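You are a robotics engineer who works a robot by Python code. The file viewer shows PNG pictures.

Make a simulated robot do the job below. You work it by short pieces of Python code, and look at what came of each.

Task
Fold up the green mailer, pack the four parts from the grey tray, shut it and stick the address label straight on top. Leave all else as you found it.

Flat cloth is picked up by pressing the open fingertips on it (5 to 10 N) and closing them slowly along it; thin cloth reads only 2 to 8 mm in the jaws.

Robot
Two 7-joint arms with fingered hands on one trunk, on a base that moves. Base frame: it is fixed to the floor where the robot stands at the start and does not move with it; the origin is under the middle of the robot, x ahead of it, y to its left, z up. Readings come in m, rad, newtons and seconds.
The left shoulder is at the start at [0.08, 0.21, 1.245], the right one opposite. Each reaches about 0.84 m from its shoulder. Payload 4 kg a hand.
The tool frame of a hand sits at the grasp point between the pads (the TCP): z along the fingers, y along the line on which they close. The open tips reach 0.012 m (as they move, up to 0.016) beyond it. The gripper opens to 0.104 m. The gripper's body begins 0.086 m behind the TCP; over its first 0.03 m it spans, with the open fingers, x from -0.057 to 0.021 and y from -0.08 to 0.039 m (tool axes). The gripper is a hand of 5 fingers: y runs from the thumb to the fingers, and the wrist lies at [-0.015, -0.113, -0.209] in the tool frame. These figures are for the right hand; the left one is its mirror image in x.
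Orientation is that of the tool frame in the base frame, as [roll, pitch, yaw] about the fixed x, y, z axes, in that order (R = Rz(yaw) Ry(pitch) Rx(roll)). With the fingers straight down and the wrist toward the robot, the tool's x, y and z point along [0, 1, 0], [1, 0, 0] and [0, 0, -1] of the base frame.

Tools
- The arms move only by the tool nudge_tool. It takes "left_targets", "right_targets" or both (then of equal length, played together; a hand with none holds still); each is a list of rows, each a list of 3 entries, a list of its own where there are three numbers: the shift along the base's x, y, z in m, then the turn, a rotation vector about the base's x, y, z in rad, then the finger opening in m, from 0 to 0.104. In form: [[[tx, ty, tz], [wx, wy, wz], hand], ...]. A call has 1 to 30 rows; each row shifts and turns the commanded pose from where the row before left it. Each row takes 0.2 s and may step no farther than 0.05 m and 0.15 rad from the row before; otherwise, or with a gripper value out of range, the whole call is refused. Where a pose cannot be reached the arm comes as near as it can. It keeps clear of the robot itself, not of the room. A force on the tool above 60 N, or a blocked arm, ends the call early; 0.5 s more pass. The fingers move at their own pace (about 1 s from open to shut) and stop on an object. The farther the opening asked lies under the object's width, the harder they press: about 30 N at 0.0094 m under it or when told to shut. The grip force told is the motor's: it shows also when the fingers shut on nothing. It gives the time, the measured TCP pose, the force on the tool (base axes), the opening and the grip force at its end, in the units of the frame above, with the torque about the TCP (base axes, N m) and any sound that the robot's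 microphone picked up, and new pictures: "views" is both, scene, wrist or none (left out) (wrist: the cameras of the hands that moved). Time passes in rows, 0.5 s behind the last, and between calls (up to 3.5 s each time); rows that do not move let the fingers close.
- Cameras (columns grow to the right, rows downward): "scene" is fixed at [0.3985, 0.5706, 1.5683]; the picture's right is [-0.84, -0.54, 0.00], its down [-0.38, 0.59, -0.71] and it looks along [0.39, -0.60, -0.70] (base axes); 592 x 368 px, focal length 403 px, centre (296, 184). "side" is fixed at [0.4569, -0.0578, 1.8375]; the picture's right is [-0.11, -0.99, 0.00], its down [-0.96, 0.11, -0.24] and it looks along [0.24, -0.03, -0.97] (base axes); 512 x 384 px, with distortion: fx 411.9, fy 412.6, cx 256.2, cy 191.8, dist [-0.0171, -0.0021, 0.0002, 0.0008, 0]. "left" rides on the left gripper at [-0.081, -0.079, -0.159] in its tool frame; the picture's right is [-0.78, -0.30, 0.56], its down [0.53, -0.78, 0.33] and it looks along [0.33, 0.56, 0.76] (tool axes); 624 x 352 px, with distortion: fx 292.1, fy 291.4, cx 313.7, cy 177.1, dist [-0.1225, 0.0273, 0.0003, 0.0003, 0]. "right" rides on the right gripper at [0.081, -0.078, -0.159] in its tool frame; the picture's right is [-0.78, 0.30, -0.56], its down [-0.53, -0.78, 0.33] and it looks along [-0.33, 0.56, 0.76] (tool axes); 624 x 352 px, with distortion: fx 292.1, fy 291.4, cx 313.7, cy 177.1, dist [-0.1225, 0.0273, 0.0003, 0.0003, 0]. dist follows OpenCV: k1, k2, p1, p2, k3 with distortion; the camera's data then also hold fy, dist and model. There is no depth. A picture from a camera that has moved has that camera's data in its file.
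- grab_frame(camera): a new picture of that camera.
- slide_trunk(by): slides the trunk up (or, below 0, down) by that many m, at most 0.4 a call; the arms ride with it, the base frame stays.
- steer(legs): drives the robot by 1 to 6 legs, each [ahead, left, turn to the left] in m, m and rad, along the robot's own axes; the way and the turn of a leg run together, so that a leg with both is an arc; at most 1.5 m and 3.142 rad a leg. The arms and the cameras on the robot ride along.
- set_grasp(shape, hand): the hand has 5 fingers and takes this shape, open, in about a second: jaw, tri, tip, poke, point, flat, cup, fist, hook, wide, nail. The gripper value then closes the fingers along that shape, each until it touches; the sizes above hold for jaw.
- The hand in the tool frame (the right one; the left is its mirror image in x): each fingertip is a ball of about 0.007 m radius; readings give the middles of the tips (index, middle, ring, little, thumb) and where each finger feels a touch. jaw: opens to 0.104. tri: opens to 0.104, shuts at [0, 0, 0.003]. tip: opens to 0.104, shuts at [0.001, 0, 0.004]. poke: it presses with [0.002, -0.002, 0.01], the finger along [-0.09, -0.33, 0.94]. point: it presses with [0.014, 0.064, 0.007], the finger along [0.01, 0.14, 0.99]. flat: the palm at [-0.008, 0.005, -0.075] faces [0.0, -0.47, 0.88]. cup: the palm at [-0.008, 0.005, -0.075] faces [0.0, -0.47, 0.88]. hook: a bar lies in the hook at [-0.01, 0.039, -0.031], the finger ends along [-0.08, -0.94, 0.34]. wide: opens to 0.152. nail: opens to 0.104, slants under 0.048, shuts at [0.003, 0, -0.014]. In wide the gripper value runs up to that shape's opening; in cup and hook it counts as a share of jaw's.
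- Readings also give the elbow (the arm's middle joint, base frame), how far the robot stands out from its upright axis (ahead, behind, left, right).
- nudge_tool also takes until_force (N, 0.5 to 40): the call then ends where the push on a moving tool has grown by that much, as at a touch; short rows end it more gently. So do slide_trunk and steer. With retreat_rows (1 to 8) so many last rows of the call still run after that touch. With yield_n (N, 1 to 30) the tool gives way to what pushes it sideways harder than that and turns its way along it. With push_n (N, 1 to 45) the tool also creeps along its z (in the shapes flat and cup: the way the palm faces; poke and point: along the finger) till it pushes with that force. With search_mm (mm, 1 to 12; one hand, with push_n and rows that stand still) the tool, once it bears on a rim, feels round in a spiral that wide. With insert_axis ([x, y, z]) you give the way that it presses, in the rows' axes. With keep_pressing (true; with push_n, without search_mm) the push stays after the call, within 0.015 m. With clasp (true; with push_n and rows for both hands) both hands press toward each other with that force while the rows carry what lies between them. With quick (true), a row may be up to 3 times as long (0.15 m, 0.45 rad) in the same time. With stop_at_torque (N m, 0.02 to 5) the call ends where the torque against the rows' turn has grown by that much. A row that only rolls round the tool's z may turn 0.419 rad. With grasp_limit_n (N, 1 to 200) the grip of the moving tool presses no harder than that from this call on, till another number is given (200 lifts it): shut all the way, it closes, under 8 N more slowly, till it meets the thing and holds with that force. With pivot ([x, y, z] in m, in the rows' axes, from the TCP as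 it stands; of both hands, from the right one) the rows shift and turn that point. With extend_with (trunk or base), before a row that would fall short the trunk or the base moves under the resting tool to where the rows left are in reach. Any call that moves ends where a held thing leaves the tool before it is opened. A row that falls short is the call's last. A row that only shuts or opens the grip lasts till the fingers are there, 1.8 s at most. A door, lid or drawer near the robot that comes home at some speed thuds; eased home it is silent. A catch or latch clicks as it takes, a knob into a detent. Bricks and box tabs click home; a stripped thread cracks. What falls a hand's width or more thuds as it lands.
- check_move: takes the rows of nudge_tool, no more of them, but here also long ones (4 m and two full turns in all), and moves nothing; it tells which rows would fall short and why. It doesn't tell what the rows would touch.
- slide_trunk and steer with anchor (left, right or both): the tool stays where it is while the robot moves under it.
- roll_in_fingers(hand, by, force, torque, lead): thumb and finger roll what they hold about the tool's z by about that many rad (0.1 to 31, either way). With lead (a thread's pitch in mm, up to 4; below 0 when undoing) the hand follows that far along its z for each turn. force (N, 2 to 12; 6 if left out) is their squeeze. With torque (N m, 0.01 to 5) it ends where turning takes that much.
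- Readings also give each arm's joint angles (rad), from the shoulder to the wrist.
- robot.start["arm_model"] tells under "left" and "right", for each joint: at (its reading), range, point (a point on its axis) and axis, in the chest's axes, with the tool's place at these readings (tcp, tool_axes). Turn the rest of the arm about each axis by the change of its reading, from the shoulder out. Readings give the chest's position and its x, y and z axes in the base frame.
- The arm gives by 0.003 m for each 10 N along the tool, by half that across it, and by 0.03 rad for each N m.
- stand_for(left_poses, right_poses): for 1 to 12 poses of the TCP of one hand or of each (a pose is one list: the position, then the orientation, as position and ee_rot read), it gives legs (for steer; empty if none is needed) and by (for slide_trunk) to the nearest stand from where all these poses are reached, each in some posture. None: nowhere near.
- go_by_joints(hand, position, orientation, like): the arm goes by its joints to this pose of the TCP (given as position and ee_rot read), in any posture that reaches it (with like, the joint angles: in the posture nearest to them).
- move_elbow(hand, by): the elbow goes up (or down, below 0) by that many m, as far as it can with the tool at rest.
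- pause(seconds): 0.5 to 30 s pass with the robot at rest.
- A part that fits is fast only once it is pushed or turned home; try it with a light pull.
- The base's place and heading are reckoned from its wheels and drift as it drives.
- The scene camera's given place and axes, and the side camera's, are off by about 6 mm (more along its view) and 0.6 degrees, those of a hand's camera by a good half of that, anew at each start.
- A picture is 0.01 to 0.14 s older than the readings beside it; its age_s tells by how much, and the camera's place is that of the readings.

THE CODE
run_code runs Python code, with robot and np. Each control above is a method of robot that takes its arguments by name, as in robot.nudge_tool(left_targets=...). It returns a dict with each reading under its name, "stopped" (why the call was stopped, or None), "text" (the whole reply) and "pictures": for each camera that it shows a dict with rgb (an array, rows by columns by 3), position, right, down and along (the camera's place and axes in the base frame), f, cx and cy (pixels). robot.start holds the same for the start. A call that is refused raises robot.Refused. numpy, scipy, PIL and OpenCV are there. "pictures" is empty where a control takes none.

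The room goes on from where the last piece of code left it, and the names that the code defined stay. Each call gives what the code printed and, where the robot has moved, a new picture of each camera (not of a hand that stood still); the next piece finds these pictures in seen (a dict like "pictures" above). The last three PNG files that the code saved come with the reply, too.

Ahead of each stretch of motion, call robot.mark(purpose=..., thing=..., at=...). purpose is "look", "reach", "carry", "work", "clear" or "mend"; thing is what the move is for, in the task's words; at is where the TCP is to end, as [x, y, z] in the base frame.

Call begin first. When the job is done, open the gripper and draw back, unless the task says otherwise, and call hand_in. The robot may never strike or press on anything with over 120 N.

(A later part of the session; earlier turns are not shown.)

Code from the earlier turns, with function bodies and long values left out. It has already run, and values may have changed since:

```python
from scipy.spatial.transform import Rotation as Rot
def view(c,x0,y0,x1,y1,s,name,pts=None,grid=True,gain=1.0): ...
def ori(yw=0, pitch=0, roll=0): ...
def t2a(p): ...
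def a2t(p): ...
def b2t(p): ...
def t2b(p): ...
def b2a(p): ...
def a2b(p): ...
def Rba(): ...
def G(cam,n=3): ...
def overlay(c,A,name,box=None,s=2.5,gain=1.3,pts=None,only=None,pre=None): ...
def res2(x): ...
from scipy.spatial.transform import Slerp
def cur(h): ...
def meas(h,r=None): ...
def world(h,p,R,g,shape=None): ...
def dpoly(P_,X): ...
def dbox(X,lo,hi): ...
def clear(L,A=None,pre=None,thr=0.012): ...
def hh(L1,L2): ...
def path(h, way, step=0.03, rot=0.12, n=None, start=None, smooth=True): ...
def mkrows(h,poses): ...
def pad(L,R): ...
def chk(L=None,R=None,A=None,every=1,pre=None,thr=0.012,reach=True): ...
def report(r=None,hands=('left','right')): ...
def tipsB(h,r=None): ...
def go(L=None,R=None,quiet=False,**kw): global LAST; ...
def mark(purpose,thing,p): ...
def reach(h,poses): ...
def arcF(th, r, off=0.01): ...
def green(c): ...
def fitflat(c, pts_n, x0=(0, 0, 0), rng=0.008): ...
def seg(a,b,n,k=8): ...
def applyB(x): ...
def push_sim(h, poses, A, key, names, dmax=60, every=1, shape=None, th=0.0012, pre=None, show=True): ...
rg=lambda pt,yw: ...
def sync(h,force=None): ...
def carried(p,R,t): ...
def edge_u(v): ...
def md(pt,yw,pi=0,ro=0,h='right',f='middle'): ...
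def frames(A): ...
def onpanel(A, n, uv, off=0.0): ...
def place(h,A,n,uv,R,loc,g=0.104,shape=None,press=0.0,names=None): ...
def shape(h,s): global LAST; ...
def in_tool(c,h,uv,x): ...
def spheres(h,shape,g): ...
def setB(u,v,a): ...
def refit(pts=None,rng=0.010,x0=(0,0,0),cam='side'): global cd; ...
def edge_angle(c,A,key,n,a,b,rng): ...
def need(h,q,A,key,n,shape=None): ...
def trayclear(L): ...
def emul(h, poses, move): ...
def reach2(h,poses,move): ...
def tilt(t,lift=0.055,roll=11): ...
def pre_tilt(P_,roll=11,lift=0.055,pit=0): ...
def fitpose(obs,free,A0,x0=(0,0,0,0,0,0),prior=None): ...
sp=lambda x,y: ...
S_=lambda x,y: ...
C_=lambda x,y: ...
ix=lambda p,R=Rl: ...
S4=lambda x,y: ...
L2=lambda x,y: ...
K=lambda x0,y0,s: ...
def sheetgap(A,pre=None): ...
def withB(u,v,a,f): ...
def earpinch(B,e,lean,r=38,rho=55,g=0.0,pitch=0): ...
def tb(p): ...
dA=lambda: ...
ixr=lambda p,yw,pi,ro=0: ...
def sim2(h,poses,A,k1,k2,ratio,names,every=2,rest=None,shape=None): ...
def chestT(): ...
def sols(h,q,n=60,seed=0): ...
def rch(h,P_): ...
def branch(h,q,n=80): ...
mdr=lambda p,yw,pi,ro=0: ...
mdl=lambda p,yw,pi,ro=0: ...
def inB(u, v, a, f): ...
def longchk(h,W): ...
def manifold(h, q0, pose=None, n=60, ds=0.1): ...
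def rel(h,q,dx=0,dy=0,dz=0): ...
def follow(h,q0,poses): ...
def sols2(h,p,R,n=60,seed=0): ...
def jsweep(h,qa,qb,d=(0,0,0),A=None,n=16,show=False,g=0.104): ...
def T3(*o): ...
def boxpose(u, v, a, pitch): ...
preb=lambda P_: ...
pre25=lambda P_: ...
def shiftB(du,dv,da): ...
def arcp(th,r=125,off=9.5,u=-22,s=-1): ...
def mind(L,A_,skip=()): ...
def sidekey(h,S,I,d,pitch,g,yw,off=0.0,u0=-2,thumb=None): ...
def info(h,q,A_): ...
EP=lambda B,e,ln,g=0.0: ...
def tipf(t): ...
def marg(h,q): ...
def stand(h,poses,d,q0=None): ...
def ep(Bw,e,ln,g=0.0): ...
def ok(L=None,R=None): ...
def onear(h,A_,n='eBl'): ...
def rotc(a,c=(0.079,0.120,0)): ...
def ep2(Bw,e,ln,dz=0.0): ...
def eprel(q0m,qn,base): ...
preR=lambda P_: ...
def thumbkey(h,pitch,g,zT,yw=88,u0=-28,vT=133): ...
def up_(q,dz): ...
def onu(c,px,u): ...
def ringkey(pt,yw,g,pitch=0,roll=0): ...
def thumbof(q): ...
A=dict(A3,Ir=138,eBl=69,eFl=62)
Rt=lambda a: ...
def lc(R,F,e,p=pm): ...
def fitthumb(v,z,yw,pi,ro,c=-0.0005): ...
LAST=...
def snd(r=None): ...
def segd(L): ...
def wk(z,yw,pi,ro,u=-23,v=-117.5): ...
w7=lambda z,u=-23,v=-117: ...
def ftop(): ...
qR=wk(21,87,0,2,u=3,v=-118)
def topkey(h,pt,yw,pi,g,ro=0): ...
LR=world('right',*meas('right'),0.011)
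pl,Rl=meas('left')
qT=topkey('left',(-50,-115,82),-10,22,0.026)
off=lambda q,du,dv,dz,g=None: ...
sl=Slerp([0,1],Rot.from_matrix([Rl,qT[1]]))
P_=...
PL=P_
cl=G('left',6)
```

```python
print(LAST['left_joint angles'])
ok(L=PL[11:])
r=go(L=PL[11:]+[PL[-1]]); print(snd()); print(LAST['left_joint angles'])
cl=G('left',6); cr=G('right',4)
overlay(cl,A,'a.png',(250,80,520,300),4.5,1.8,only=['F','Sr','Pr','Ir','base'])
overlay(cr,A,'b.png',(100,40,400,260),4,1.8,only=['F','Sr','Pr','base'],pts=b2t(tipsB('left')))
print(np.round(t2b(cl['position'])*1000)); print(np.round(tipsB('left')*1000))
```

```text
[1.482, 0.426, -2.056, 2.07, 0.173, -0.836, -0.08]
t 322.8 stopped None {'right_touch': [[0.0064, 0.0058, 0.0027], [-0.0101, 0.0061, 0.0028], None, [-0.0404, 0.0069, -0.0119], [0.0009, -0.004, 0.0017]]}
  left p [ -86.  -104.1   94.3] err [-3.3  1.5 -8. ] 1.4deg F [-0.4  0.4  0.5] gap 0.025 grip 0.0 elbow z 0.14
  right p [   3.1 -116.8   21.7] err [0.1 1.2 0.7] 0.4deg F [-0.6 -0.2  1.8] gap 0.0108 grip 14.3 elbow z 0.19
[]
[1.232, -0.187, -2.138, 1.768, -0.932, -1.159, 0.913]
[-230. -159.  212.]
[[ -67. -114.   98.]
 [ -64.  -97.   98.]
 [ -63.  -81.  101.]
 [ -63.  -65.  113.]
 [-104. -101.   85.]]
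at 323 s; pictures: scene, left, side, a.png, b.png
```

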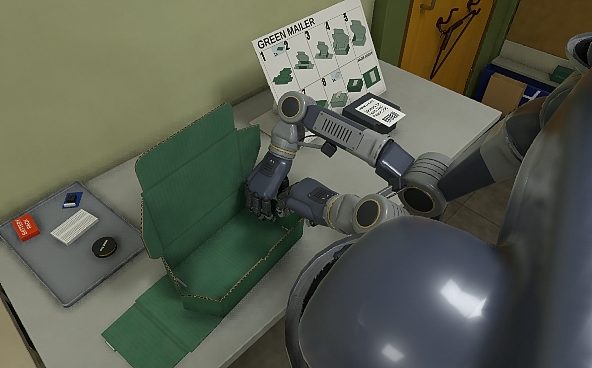

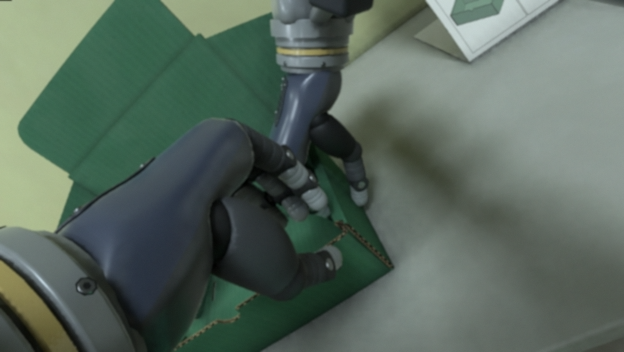

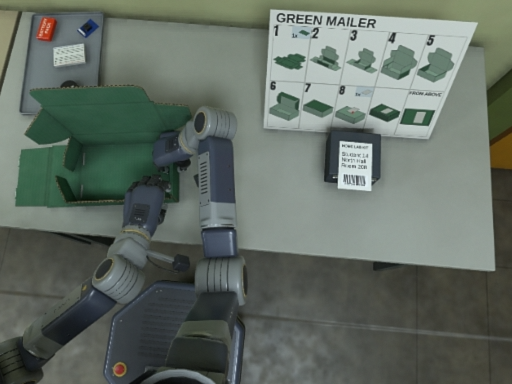

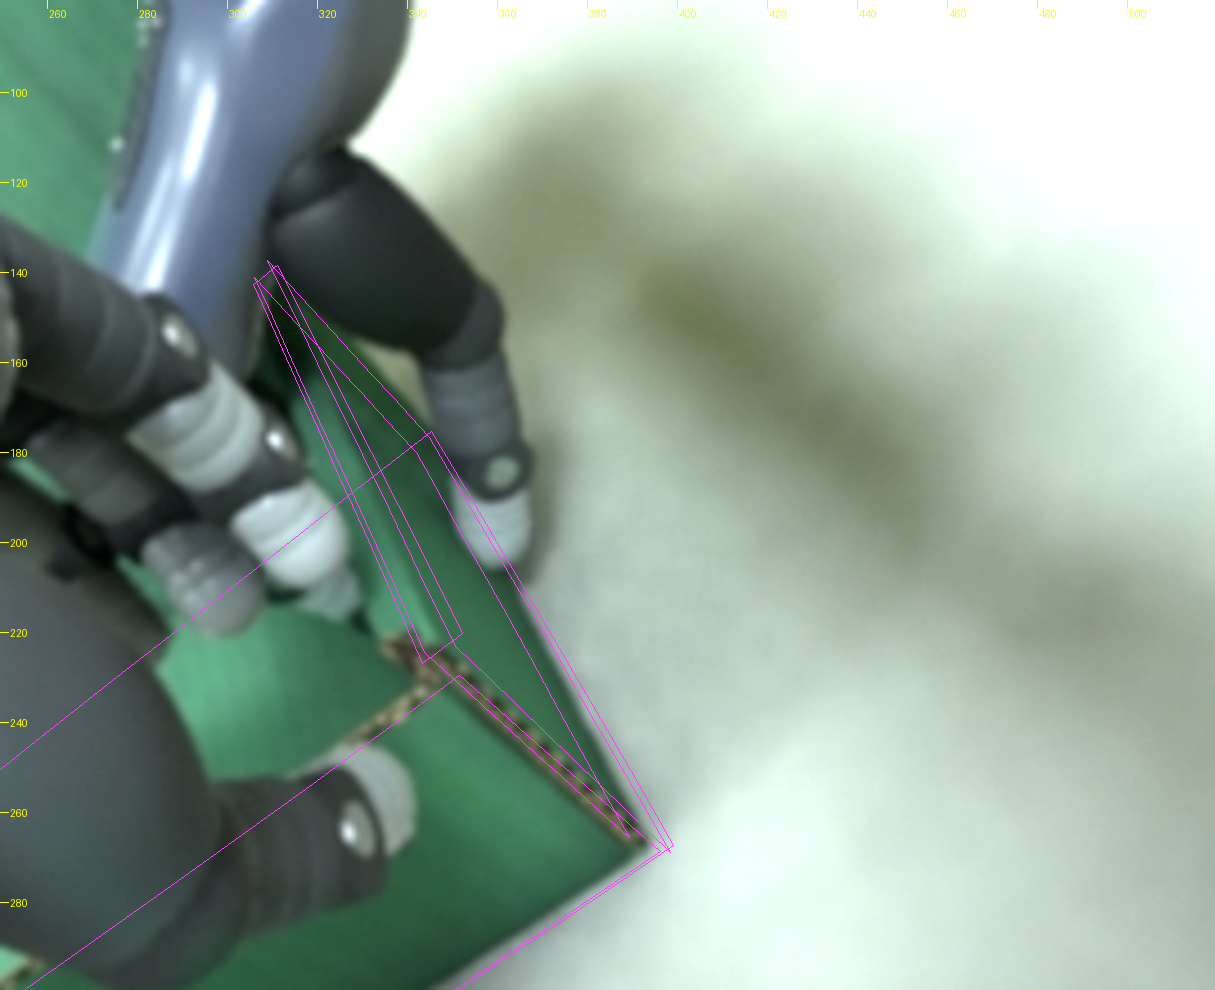

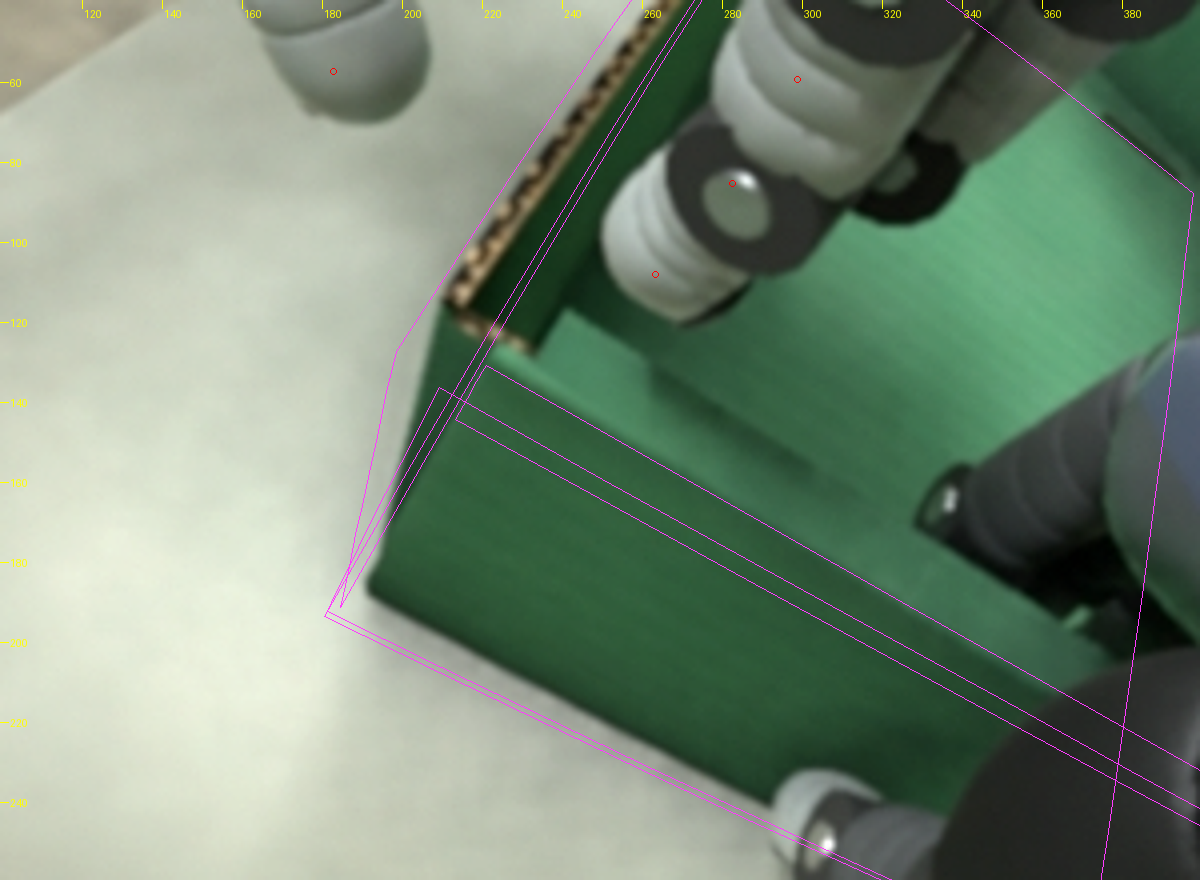

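```python
sync('left')
view(cl,320,205,405,285,12,'a.png',gain=1.9); view(cr,185,100,260,195,11,'b.png',gain=1.9)
```

```text
at 323 s; pictures: a.png, b.png
```

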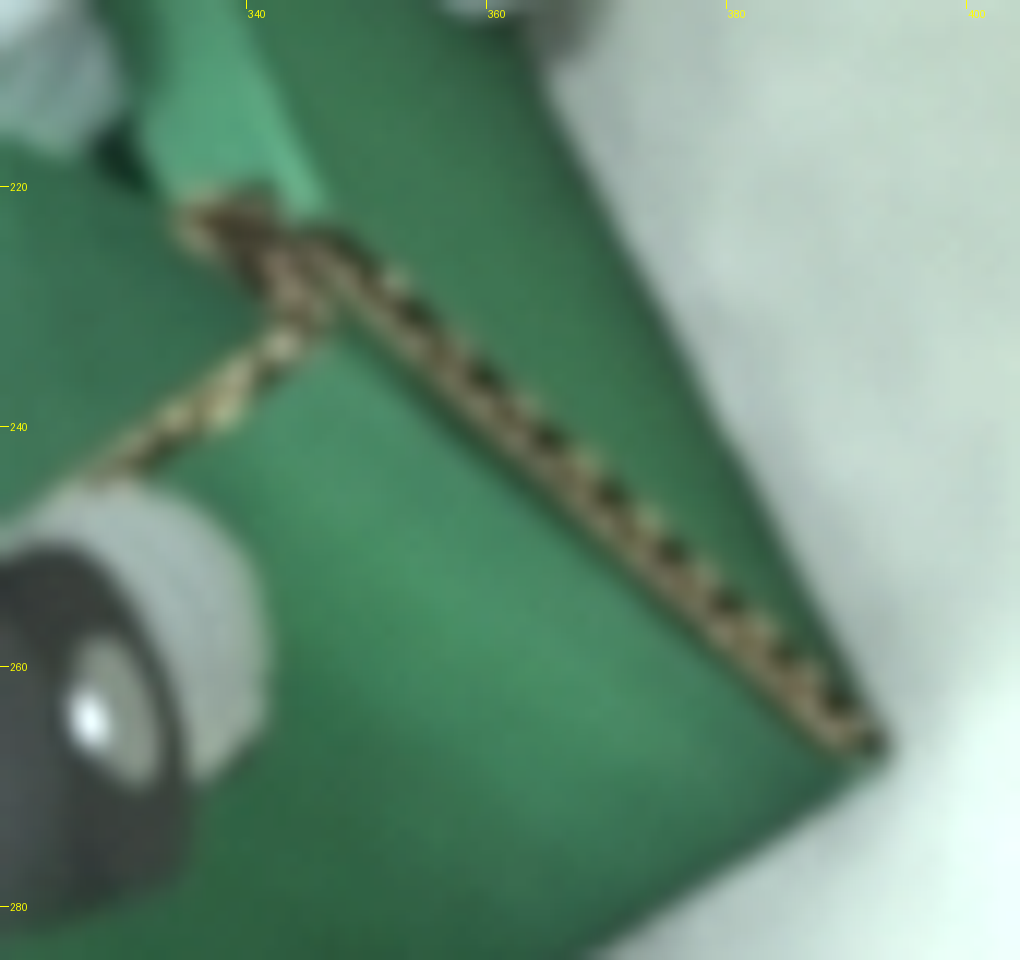

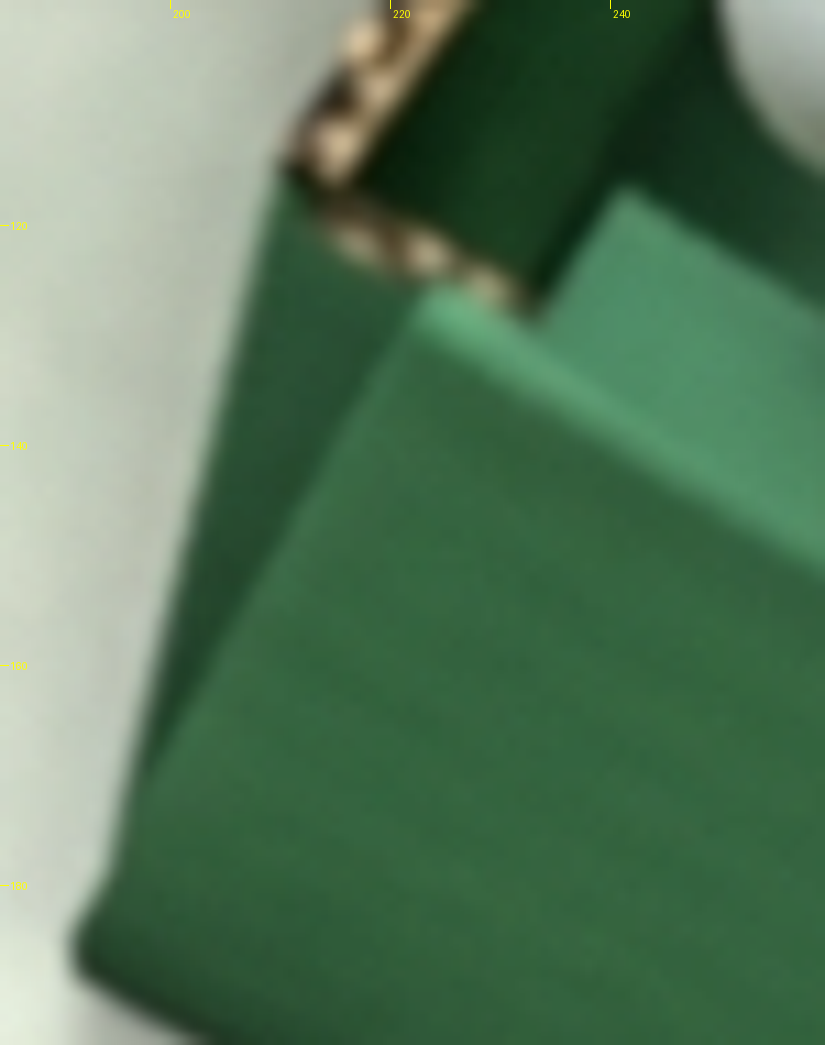

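```python
for n,a,b in(('outer bottom',(393.5,267),(191.5,186.5)),('outer top',(347,223),(222.5,128.5)),('spine outer start',(342,220),(233.5,128.5)),('spine inner',(334,221.5),(241.3,116.3)),('front top end',(346,232),(210,115))):
    print(n,np.round(T3((cl,a),(cr,b))*1000,1))
```

```text
outer bottom [ -75.7 -117.6    1.4]
outer top [ -76.5 -117.7   74.9]
spine outer start [ -72.5 -115.8   76.4]
spine inner [ -72.3 -110.8   79.9]
front top end [ -83.7 -114.6   75.1]
at 323 s; pictures: none, as the robot has not moved
```

```python
tk=lambda u,z,v=-113.5: topkey('left',(u,v,z),-10,31,0.025)
P_=path('left',[tk(-63,94),tk(-60,90)],step=0.01,rot=0.06)+[tk(-57,89.5),tk(-54,89),tk(-51.5,89),tk(-50,89)]
ok(L=P_+[tk(-50,70)]); print(len(P_),hh(world('left',*tk(-50,82)),LR))
mark('work','green mailer: push the front wall upright and press the right wall top down',tk(-50,84)[0])
r=go(L=P_); print(snd()); print(np.round(tipsB('left')*1000,1))
cr=G('right',3); view(cr,150,40,330,220,5,'a.png',gain=1.9)
r=go(L=[tk(-50,z) for z in (86,83,80,77,74,71,68)],until_force=28); print(snd()); print(np.round(tipsB('left')*1000,1))
cr=G('right',4); view(cr,150,40,330,220,5,'b.png',gain=1.9)
cl=G('left',4); view(cl,280,150,400,270,8,'c.png',gain=1.9)
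```

```text
8 middle-palm 19
t 324.8 stopped None {'left_touch': [None, None, None, None, [0.0011, -0.0187, 0.0066]], 'right_touch': [[0.0059, 0.0062, 0.003], [-0.0102, 0.0055, 0.0018], None, [-0.0431, 0.0074, -0.0128], [0.0003, -0.0049, 0.0019]]}
  left p [ -68.3 -105.8   83.3] err [-0.9 -1.5  0.9] 0.5deg F [-5.4  0.5  0.8] gap 0.0257 grip 0.1 elbow z 0.14
  right p [   4.5 -118.    21.3] err [ 1.5 -0.   0.3] 0.3deg F [4.1 0.1 1.5] gap 0.0108 grip 13.8 elbow z 0.19
[]
[[ -49.8 -115.5   90.2]
 [ -46.9  -98.6   90. ]
 [ -46.8  -82.8   93.8]
 [ -48.9  -67.1  105.1]
 [ -86.5 -102.4   66.8]]
t 326.7 stopped None {'left_touch': [[-0.0019, 0.0255, 0.0117], None, None, None, [0.0014, -0.0108, 0.0073]], 'right_touch': [[0.0058, 0.0047, 0.0029], [-0.0103, 0.006, 0.0034], None, [-0.0415, 0.0072, -0.013], [-0.0009, -0.0042, 0.0017]]}
  left p [ -68.6 -106.8   74.6] err [-1.1 -2.5 13.2] 1.8deg F [-6.3  1.4 19.6] gap 0.0246 grip 0.1 elbow z 0.14
  right p [   4.7 -118.2   21. ] err [ 1.7 -0.2 -0. ] 0.2deg F [ 5.4 -0.7  0.8] gap 0.0108 grip 14.4 elbow z 0.19
[]
[[ -48.3 -116.    83.5]
 [ -47.4  -99.5   81.9]
 [ -47.3  -83.8   85.4]
 [ -49.7  -67.9   96.4]
 [ -80.2 -103.7   62.9]]
at 327 s; pictures: scene, left, side, a.png, b.png, c.png
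```

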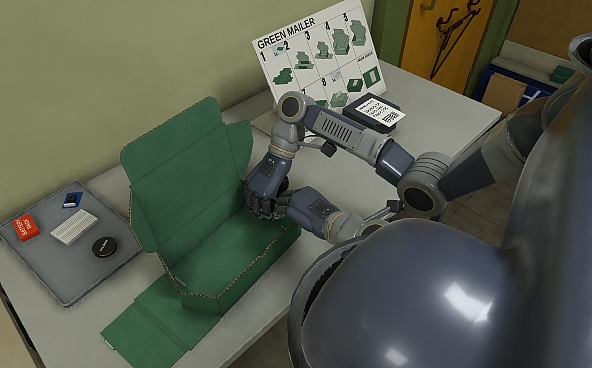

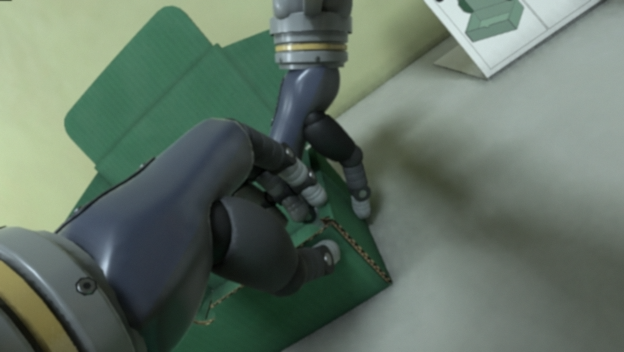

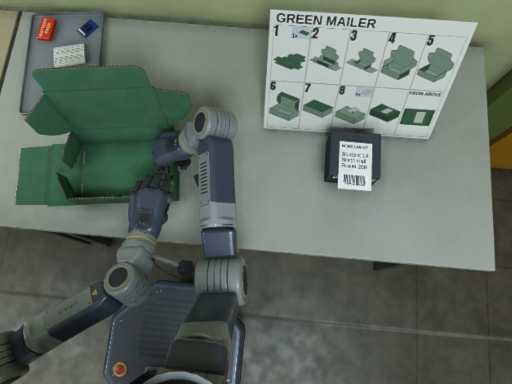

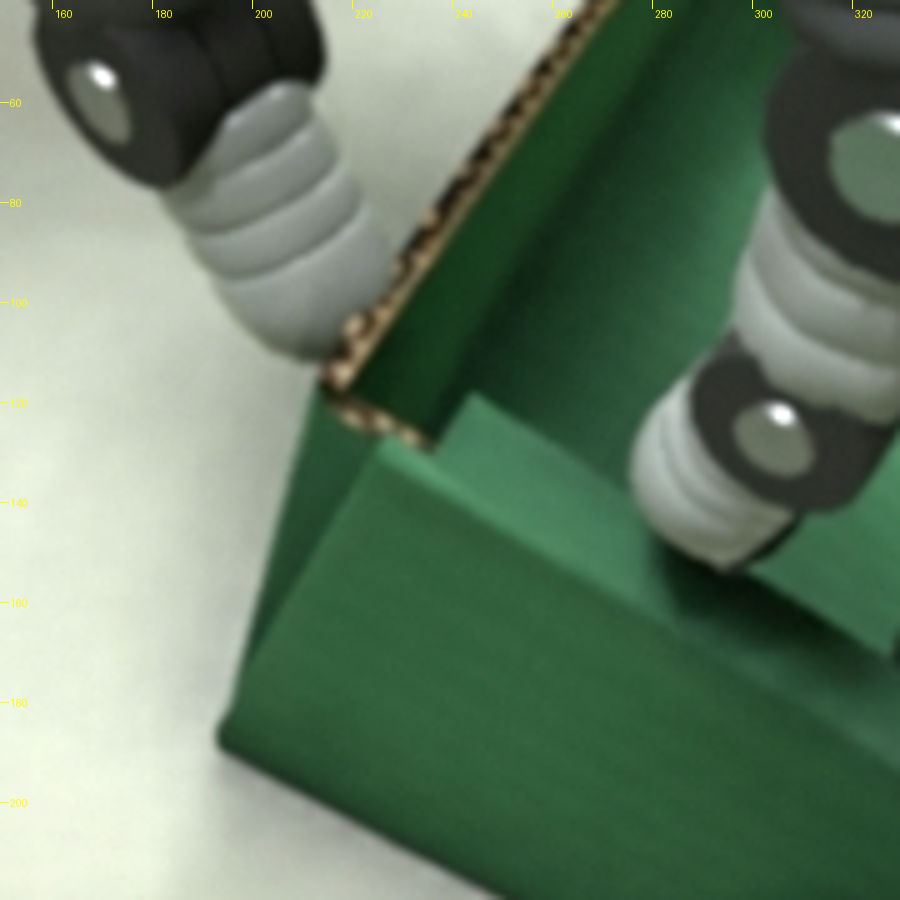

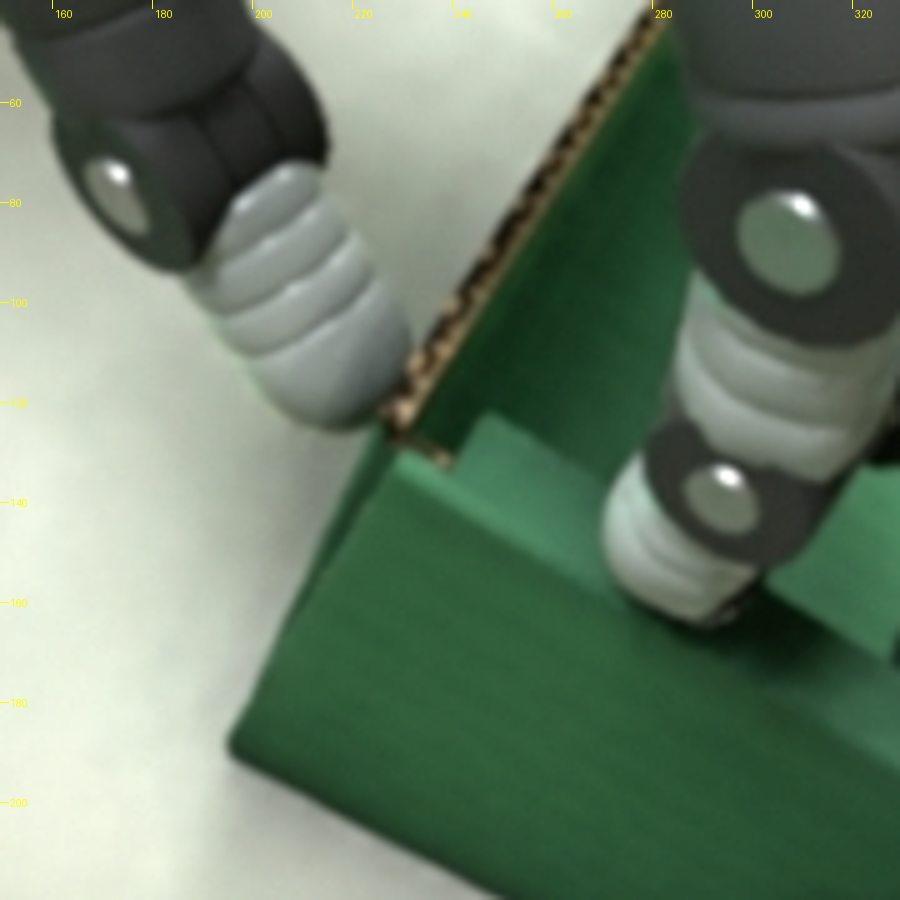

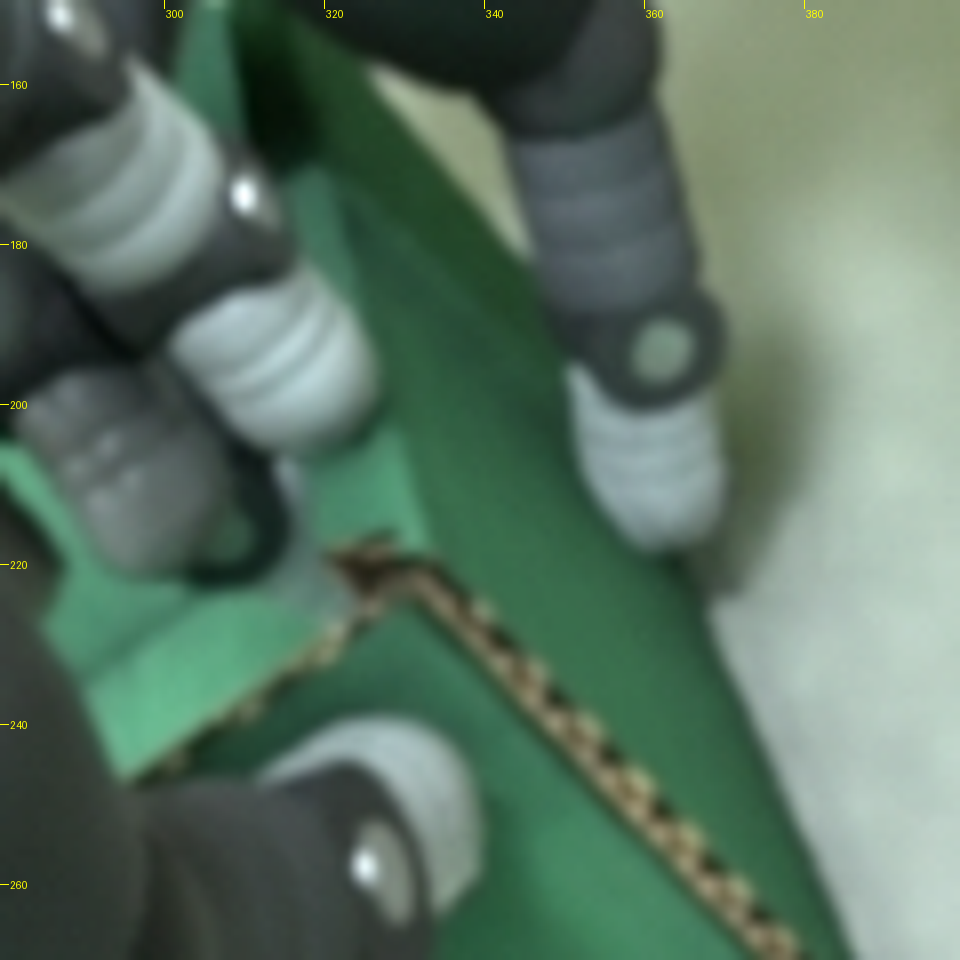

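```python
cs=G('scene',6); cd=G('side',6); cr=G('right',4); cl=G('left',4)
A['F']=89
overlay(cs,A,'a.png',(100,80,320,350),4,1.6,only=['base','B','L','T','F','eBl','Sr'])
overlay(cd,A,'b.png',(0,55,210,230),5.5,1.6,only=['base','B','L','T','F','Sr','Sl','Il'])
overlay(cr,A,'c.png',None,2,1.8,only=['base','B','L','F','eBl','Sr','slotl-42'])
```

```text
at 327 s; pictures: a.png, b.png, c.png
```

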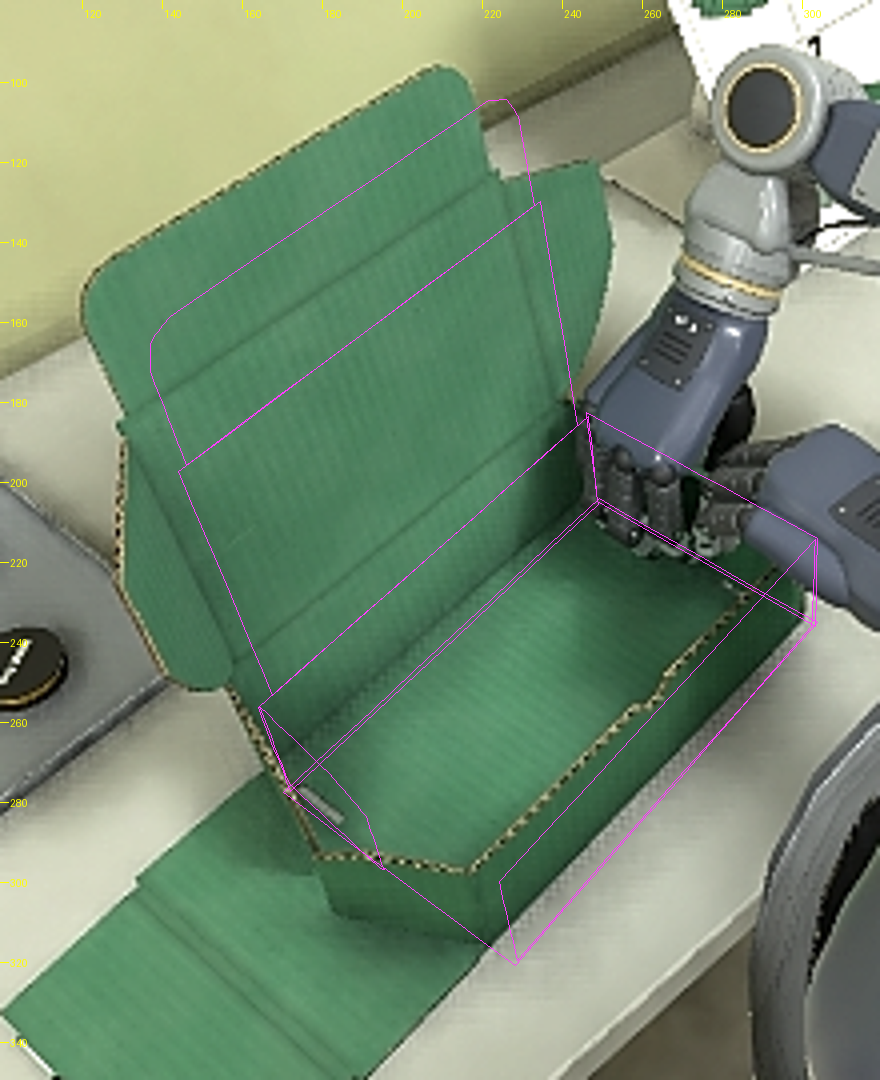

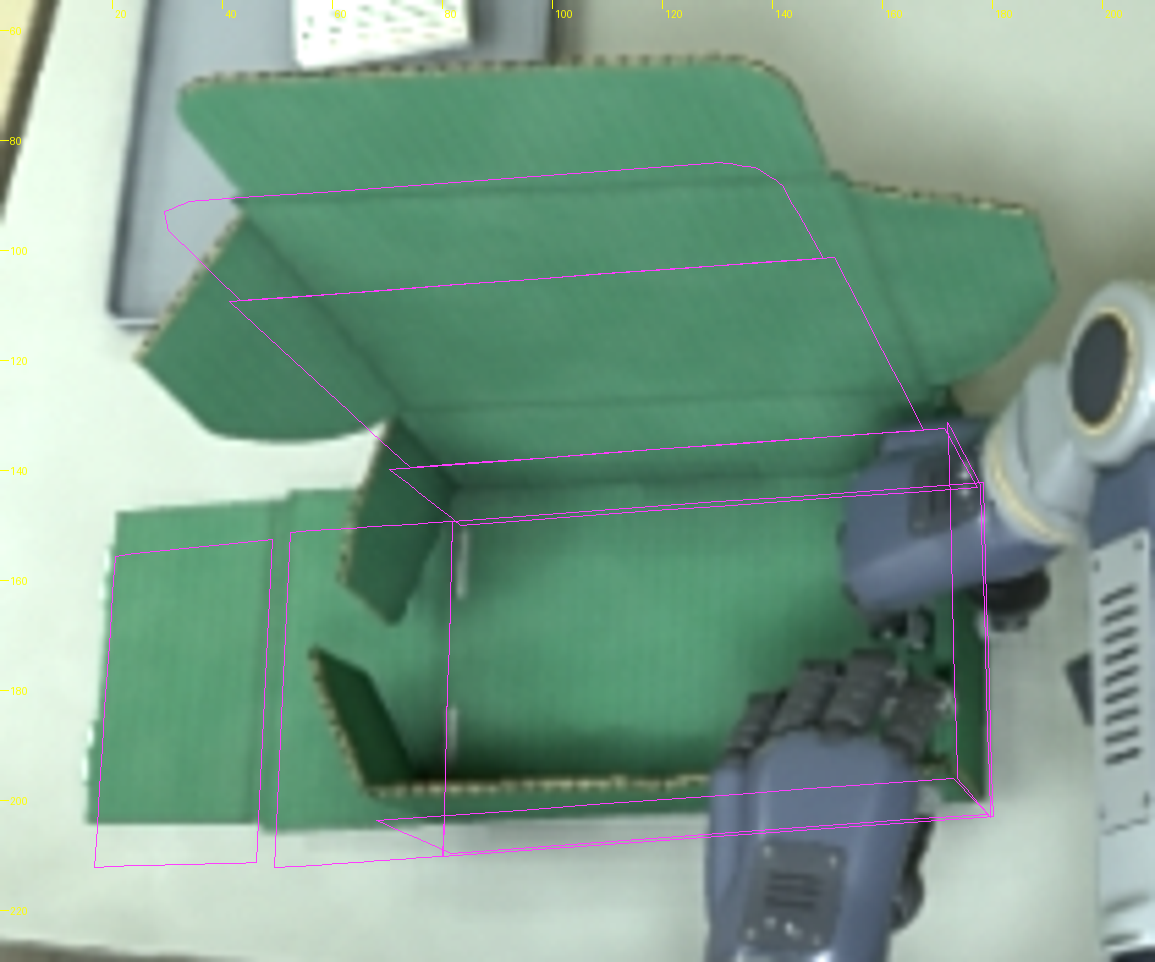

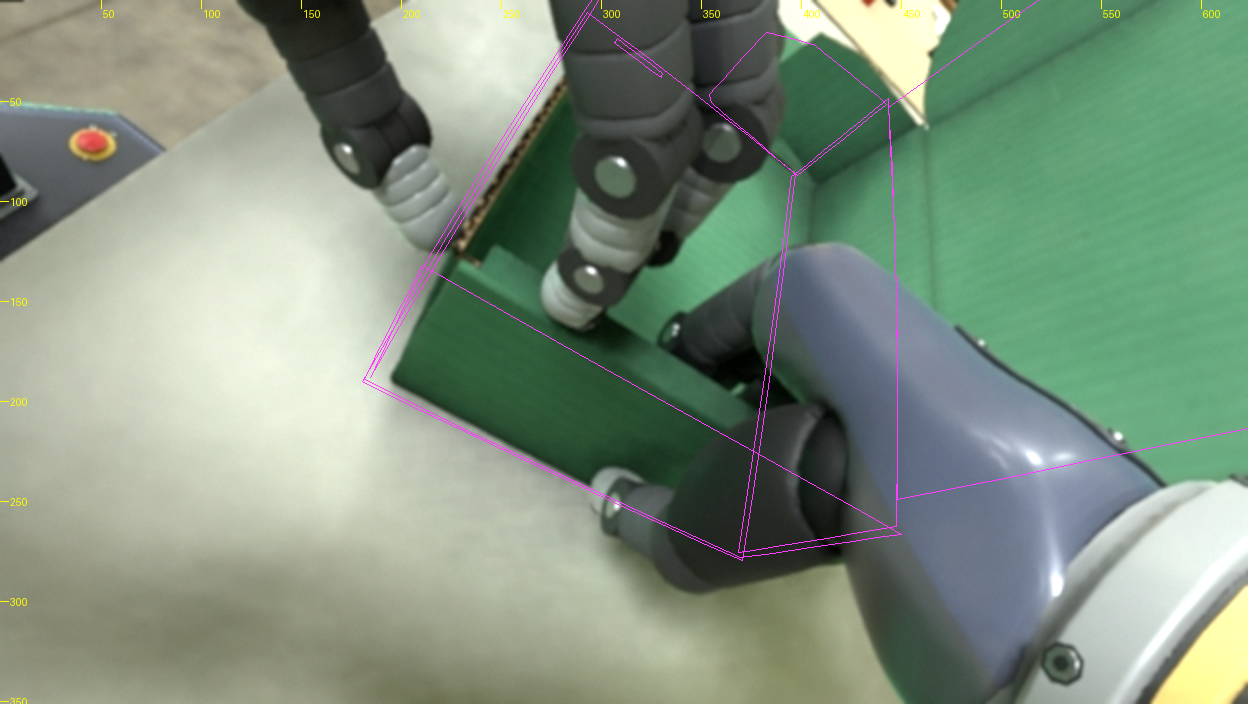

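```python
r=go(R=[qR]*3,grasp_limit_n=5); print(snd())
r=go(L=[tk(-50,z,v=-112) for z in (66,63,60,57,54,51)],until_force=20); print(snd()); print(np.round(tipsB('left')*1000,1))
cr=G('right',4); view(cr,150,40,330,220,5,'b.png',gain=1.9)
cl=G('left',4); view(cl,280,150,400,270,8,'c.png',gain=1.9)
```

```text
t 327.8 stopped None {'left_mean force': [-4.16, 0.84, 19.7], 'left_touch': [[-0.003, 0.0226, 0.0121], None, None, None, None], 'right_mean force': [4.16, -0.74, 0.24], 'right_touch': [[0.0062, 0.0049, 0.0042], [-0.0116, 0.0043, 0.0037], None, [-0.0436, 0.0061, -0.0121], [0.0011, -0.0041, 0.002]]}
  left p [ -68.8 -105.5   73.1] err [-1.4 -1.2 11.7] 1.8deg F [-2.4 -0.2 19.3] gap 0.0265 grip 0.0 elbow z 0.14
  right p [   2.5 -118.5   20.7] err [-0.5 -0.5 -0.3] 0.2deg F [ 2.   1.  -0.3] gap 0.0098 grip 4.9 elbow z 0.19
[]
t 329.8 stopped stopped in row 6 (left hand): the force on the tool changed by as much as was asked; the commanded pose now lies on the row's line, as far along as the tool got {'left_touch': [[-0.006, 0.014, 0.0108], None, None, None, [0.0004, -0.0159, 0.0063]], 'right_touch': [[0.0059, 0.0054, 0.004], [-0.0112, 0.0051, 0.0033], None, None, [0.0019, -0.005, 0.0021]], 'heard': 'click, click'}
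  left p [ -67.2 -107.5   75.8] err [-0.1 -0.1  2.7] 0.0deg F [ 3.5 -1.9 11.7] gap 0.0246 grip 0.1 elbow z 0.13
  right p [   1.6 -117.5   20.5] err [-1.4  0.5 -0.5] 0.3deg F [-0.1 -0.  -0.4] gap 0.0098 grip 5.0 elbow z 0.19
['heard: click, click']
[[ -55.7 -115.8   81.8]
 [ -46.3 -100.2   83.8]
 [ -46.3  -84.4   87. ]
 [ -49.2  -68.2   97.6]
 [ -82.3 -104.    60.9]]
at 330 s; pictures: scene, side, b.png, c.png
```

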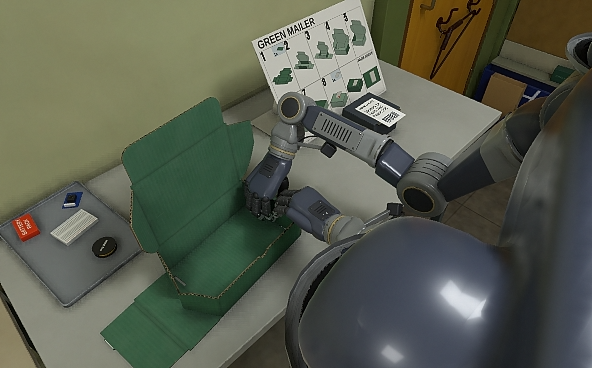

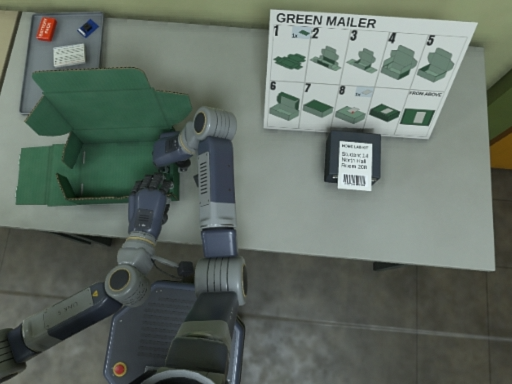

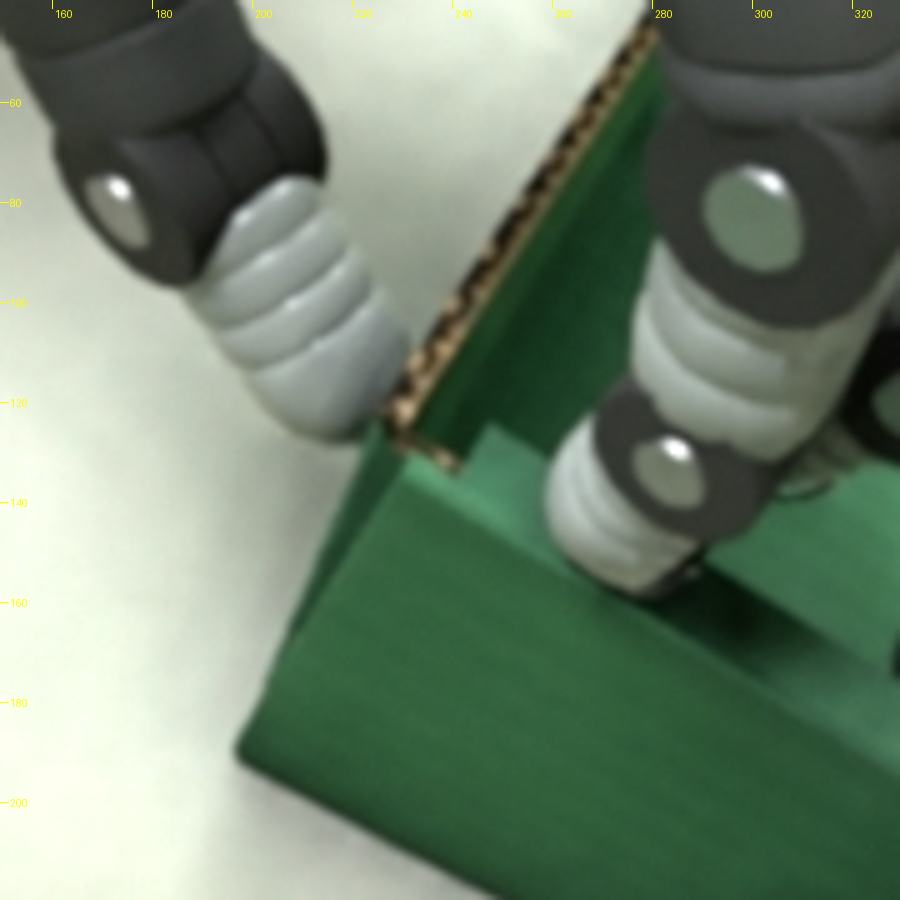

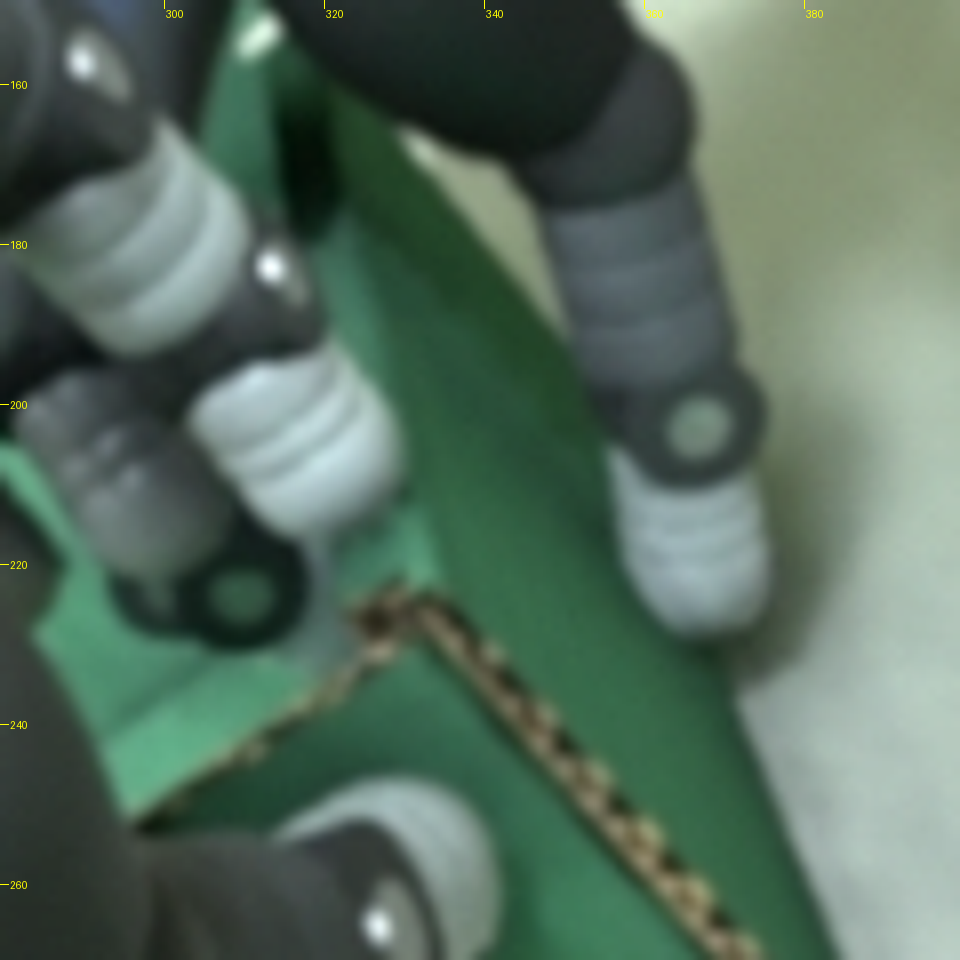

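```python
cs=G('scene',6); cd=G('side',6)
view(cs,90,85,320,368,3.6,'a.png',gain=1.5); view(cd,5,55,205,215,6,'b.png',gain=1.5)
```

```text
at 330 s; pictures: a.png, b.png
```

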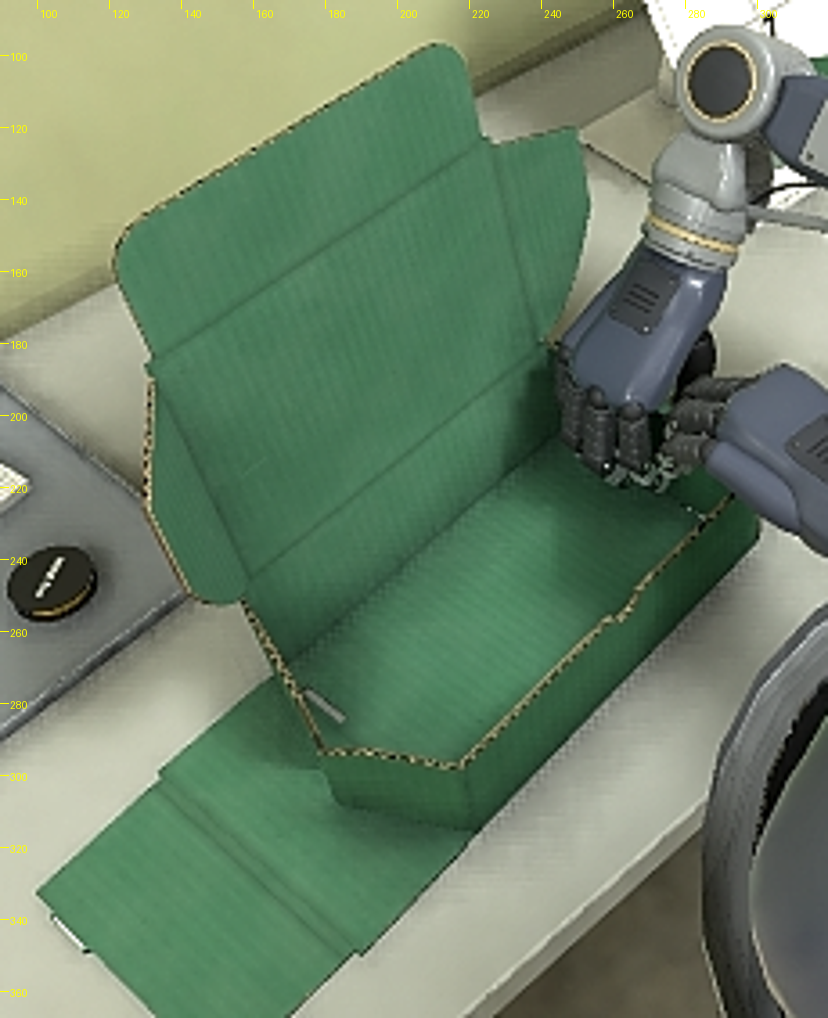

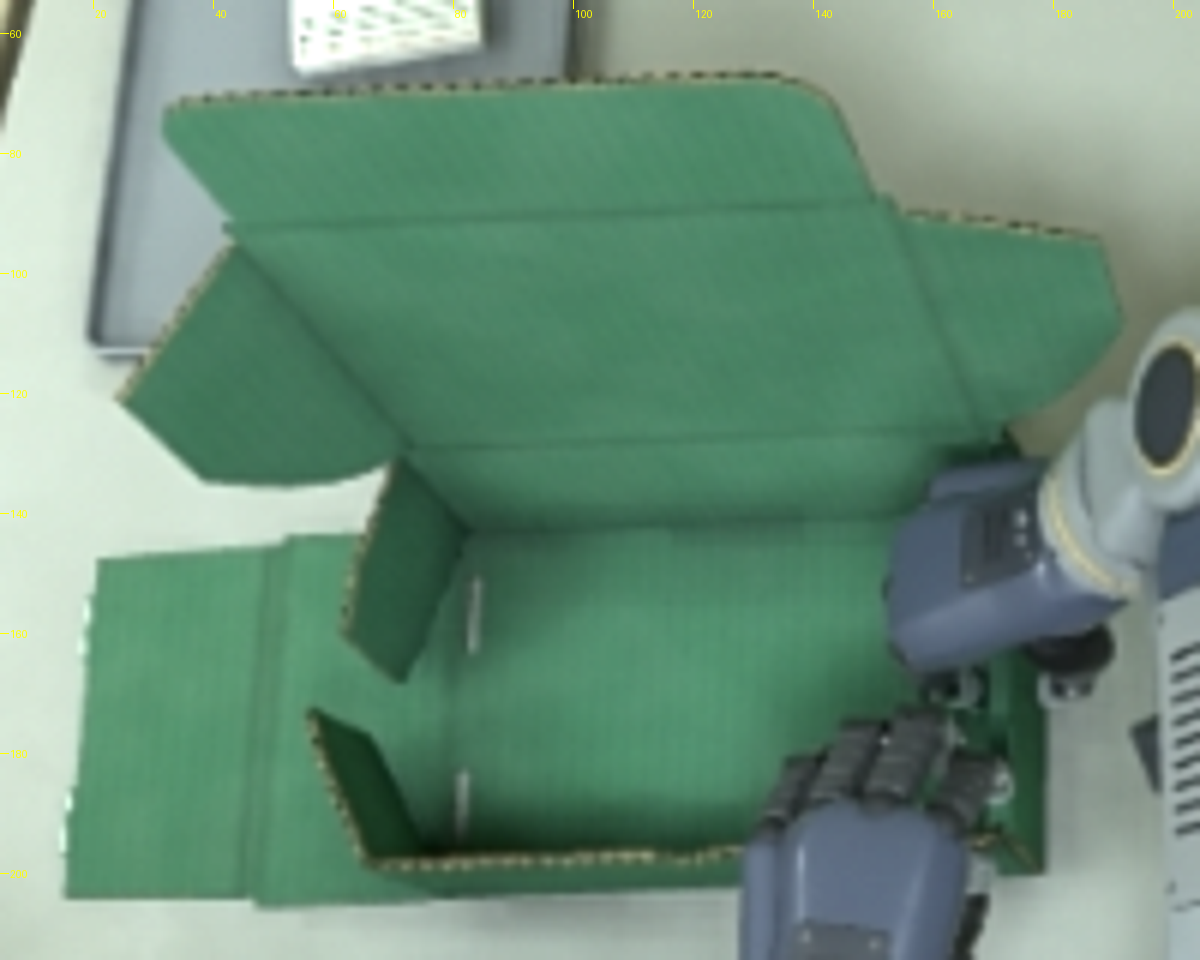

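```python
k1=K(90,85,3.6); k2=K(5,55,6)
obs=[(cs,'Il',(75,278),k1(37,893)),(cs,'Sl',(79,198),k1(159,773)),(cs,'Sl',(-79,198),k1(361,955)),(cs,'base',(-79,123),k1(475,832)),(cs,'base',(-79,-123),k1(760,540)),
 (cs,'F',(-154,120),k1(461,766)),(cs,'L',(308,111),k1(147,366)),(cs,'L',(308,-111),k1(490,138)),(cs,'L',(154,111),k1(251,582)),(cs,'Dl',(279,178),k1(146,503)),(cs,'Dr',(279,-178),k1(577,127)),
 (cs,'eFl',(-136,195),k1(322,762)),
 (cd,'Il',(75,278),k2(98,561)),(cd,'Il',(-75,278),k2(66,897)),(cd,'Sl',(-79,198),k2(255,908)),(cd,'Sl',(79,198),k2(287,536)),(cd,'base',(-79,-123),k2(1045,874)),
 (cd,'F',(-154,120),k2(366,864)),(cd,'L',(308,111),k2(225,226)),(cd,'L',(308,-111),k2(892,198)),(cd,'Dl',(279,178),k2(120,400)),(cd,'Dr',(279,-178),k2(1102,236)),(cd,'L',(154,111),k2(413,447)),
 (cd,'eFl',(-136,195),k2(311,709)),(cd,'eBl',(136,195),k2(345,632)),(cd,'eBl',(84,195),k2(402,682))]
A1,pre,x=fitpose(obs,['F','B','L','Dl','Dr','eFl','eBl'],A,prior=(20,20,1,.5,.5,10))
A.update(A1); shiftB(x[0],x[1],x[5])
print(np.round(cur('right')[0]*1000,1),np.round(cur('left')[0]*1000,1))
overlay(cs,A,'a.png',(90,85,320,368),3.6,1.5)
```

```text
pose [10.7  1.5  1.8  0.3 -0.3 -1.8] {'F': np.float64(87.8), 'B': np.float64(82.7), 'L': np.float64(0.4), 'Dl': np.float64(45.7), 'Dr': np.float64(-0.2), 'eFl': np.float64(61.1), 'eBl': np.float64(73.6)} rms 0.7
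box [ 21.6 121.8  -1. ] 7.6
[  -3.9 -119.7   21. ] [ -74.3 -111.4   73.1]
at 330 s; pictures: a.png
```

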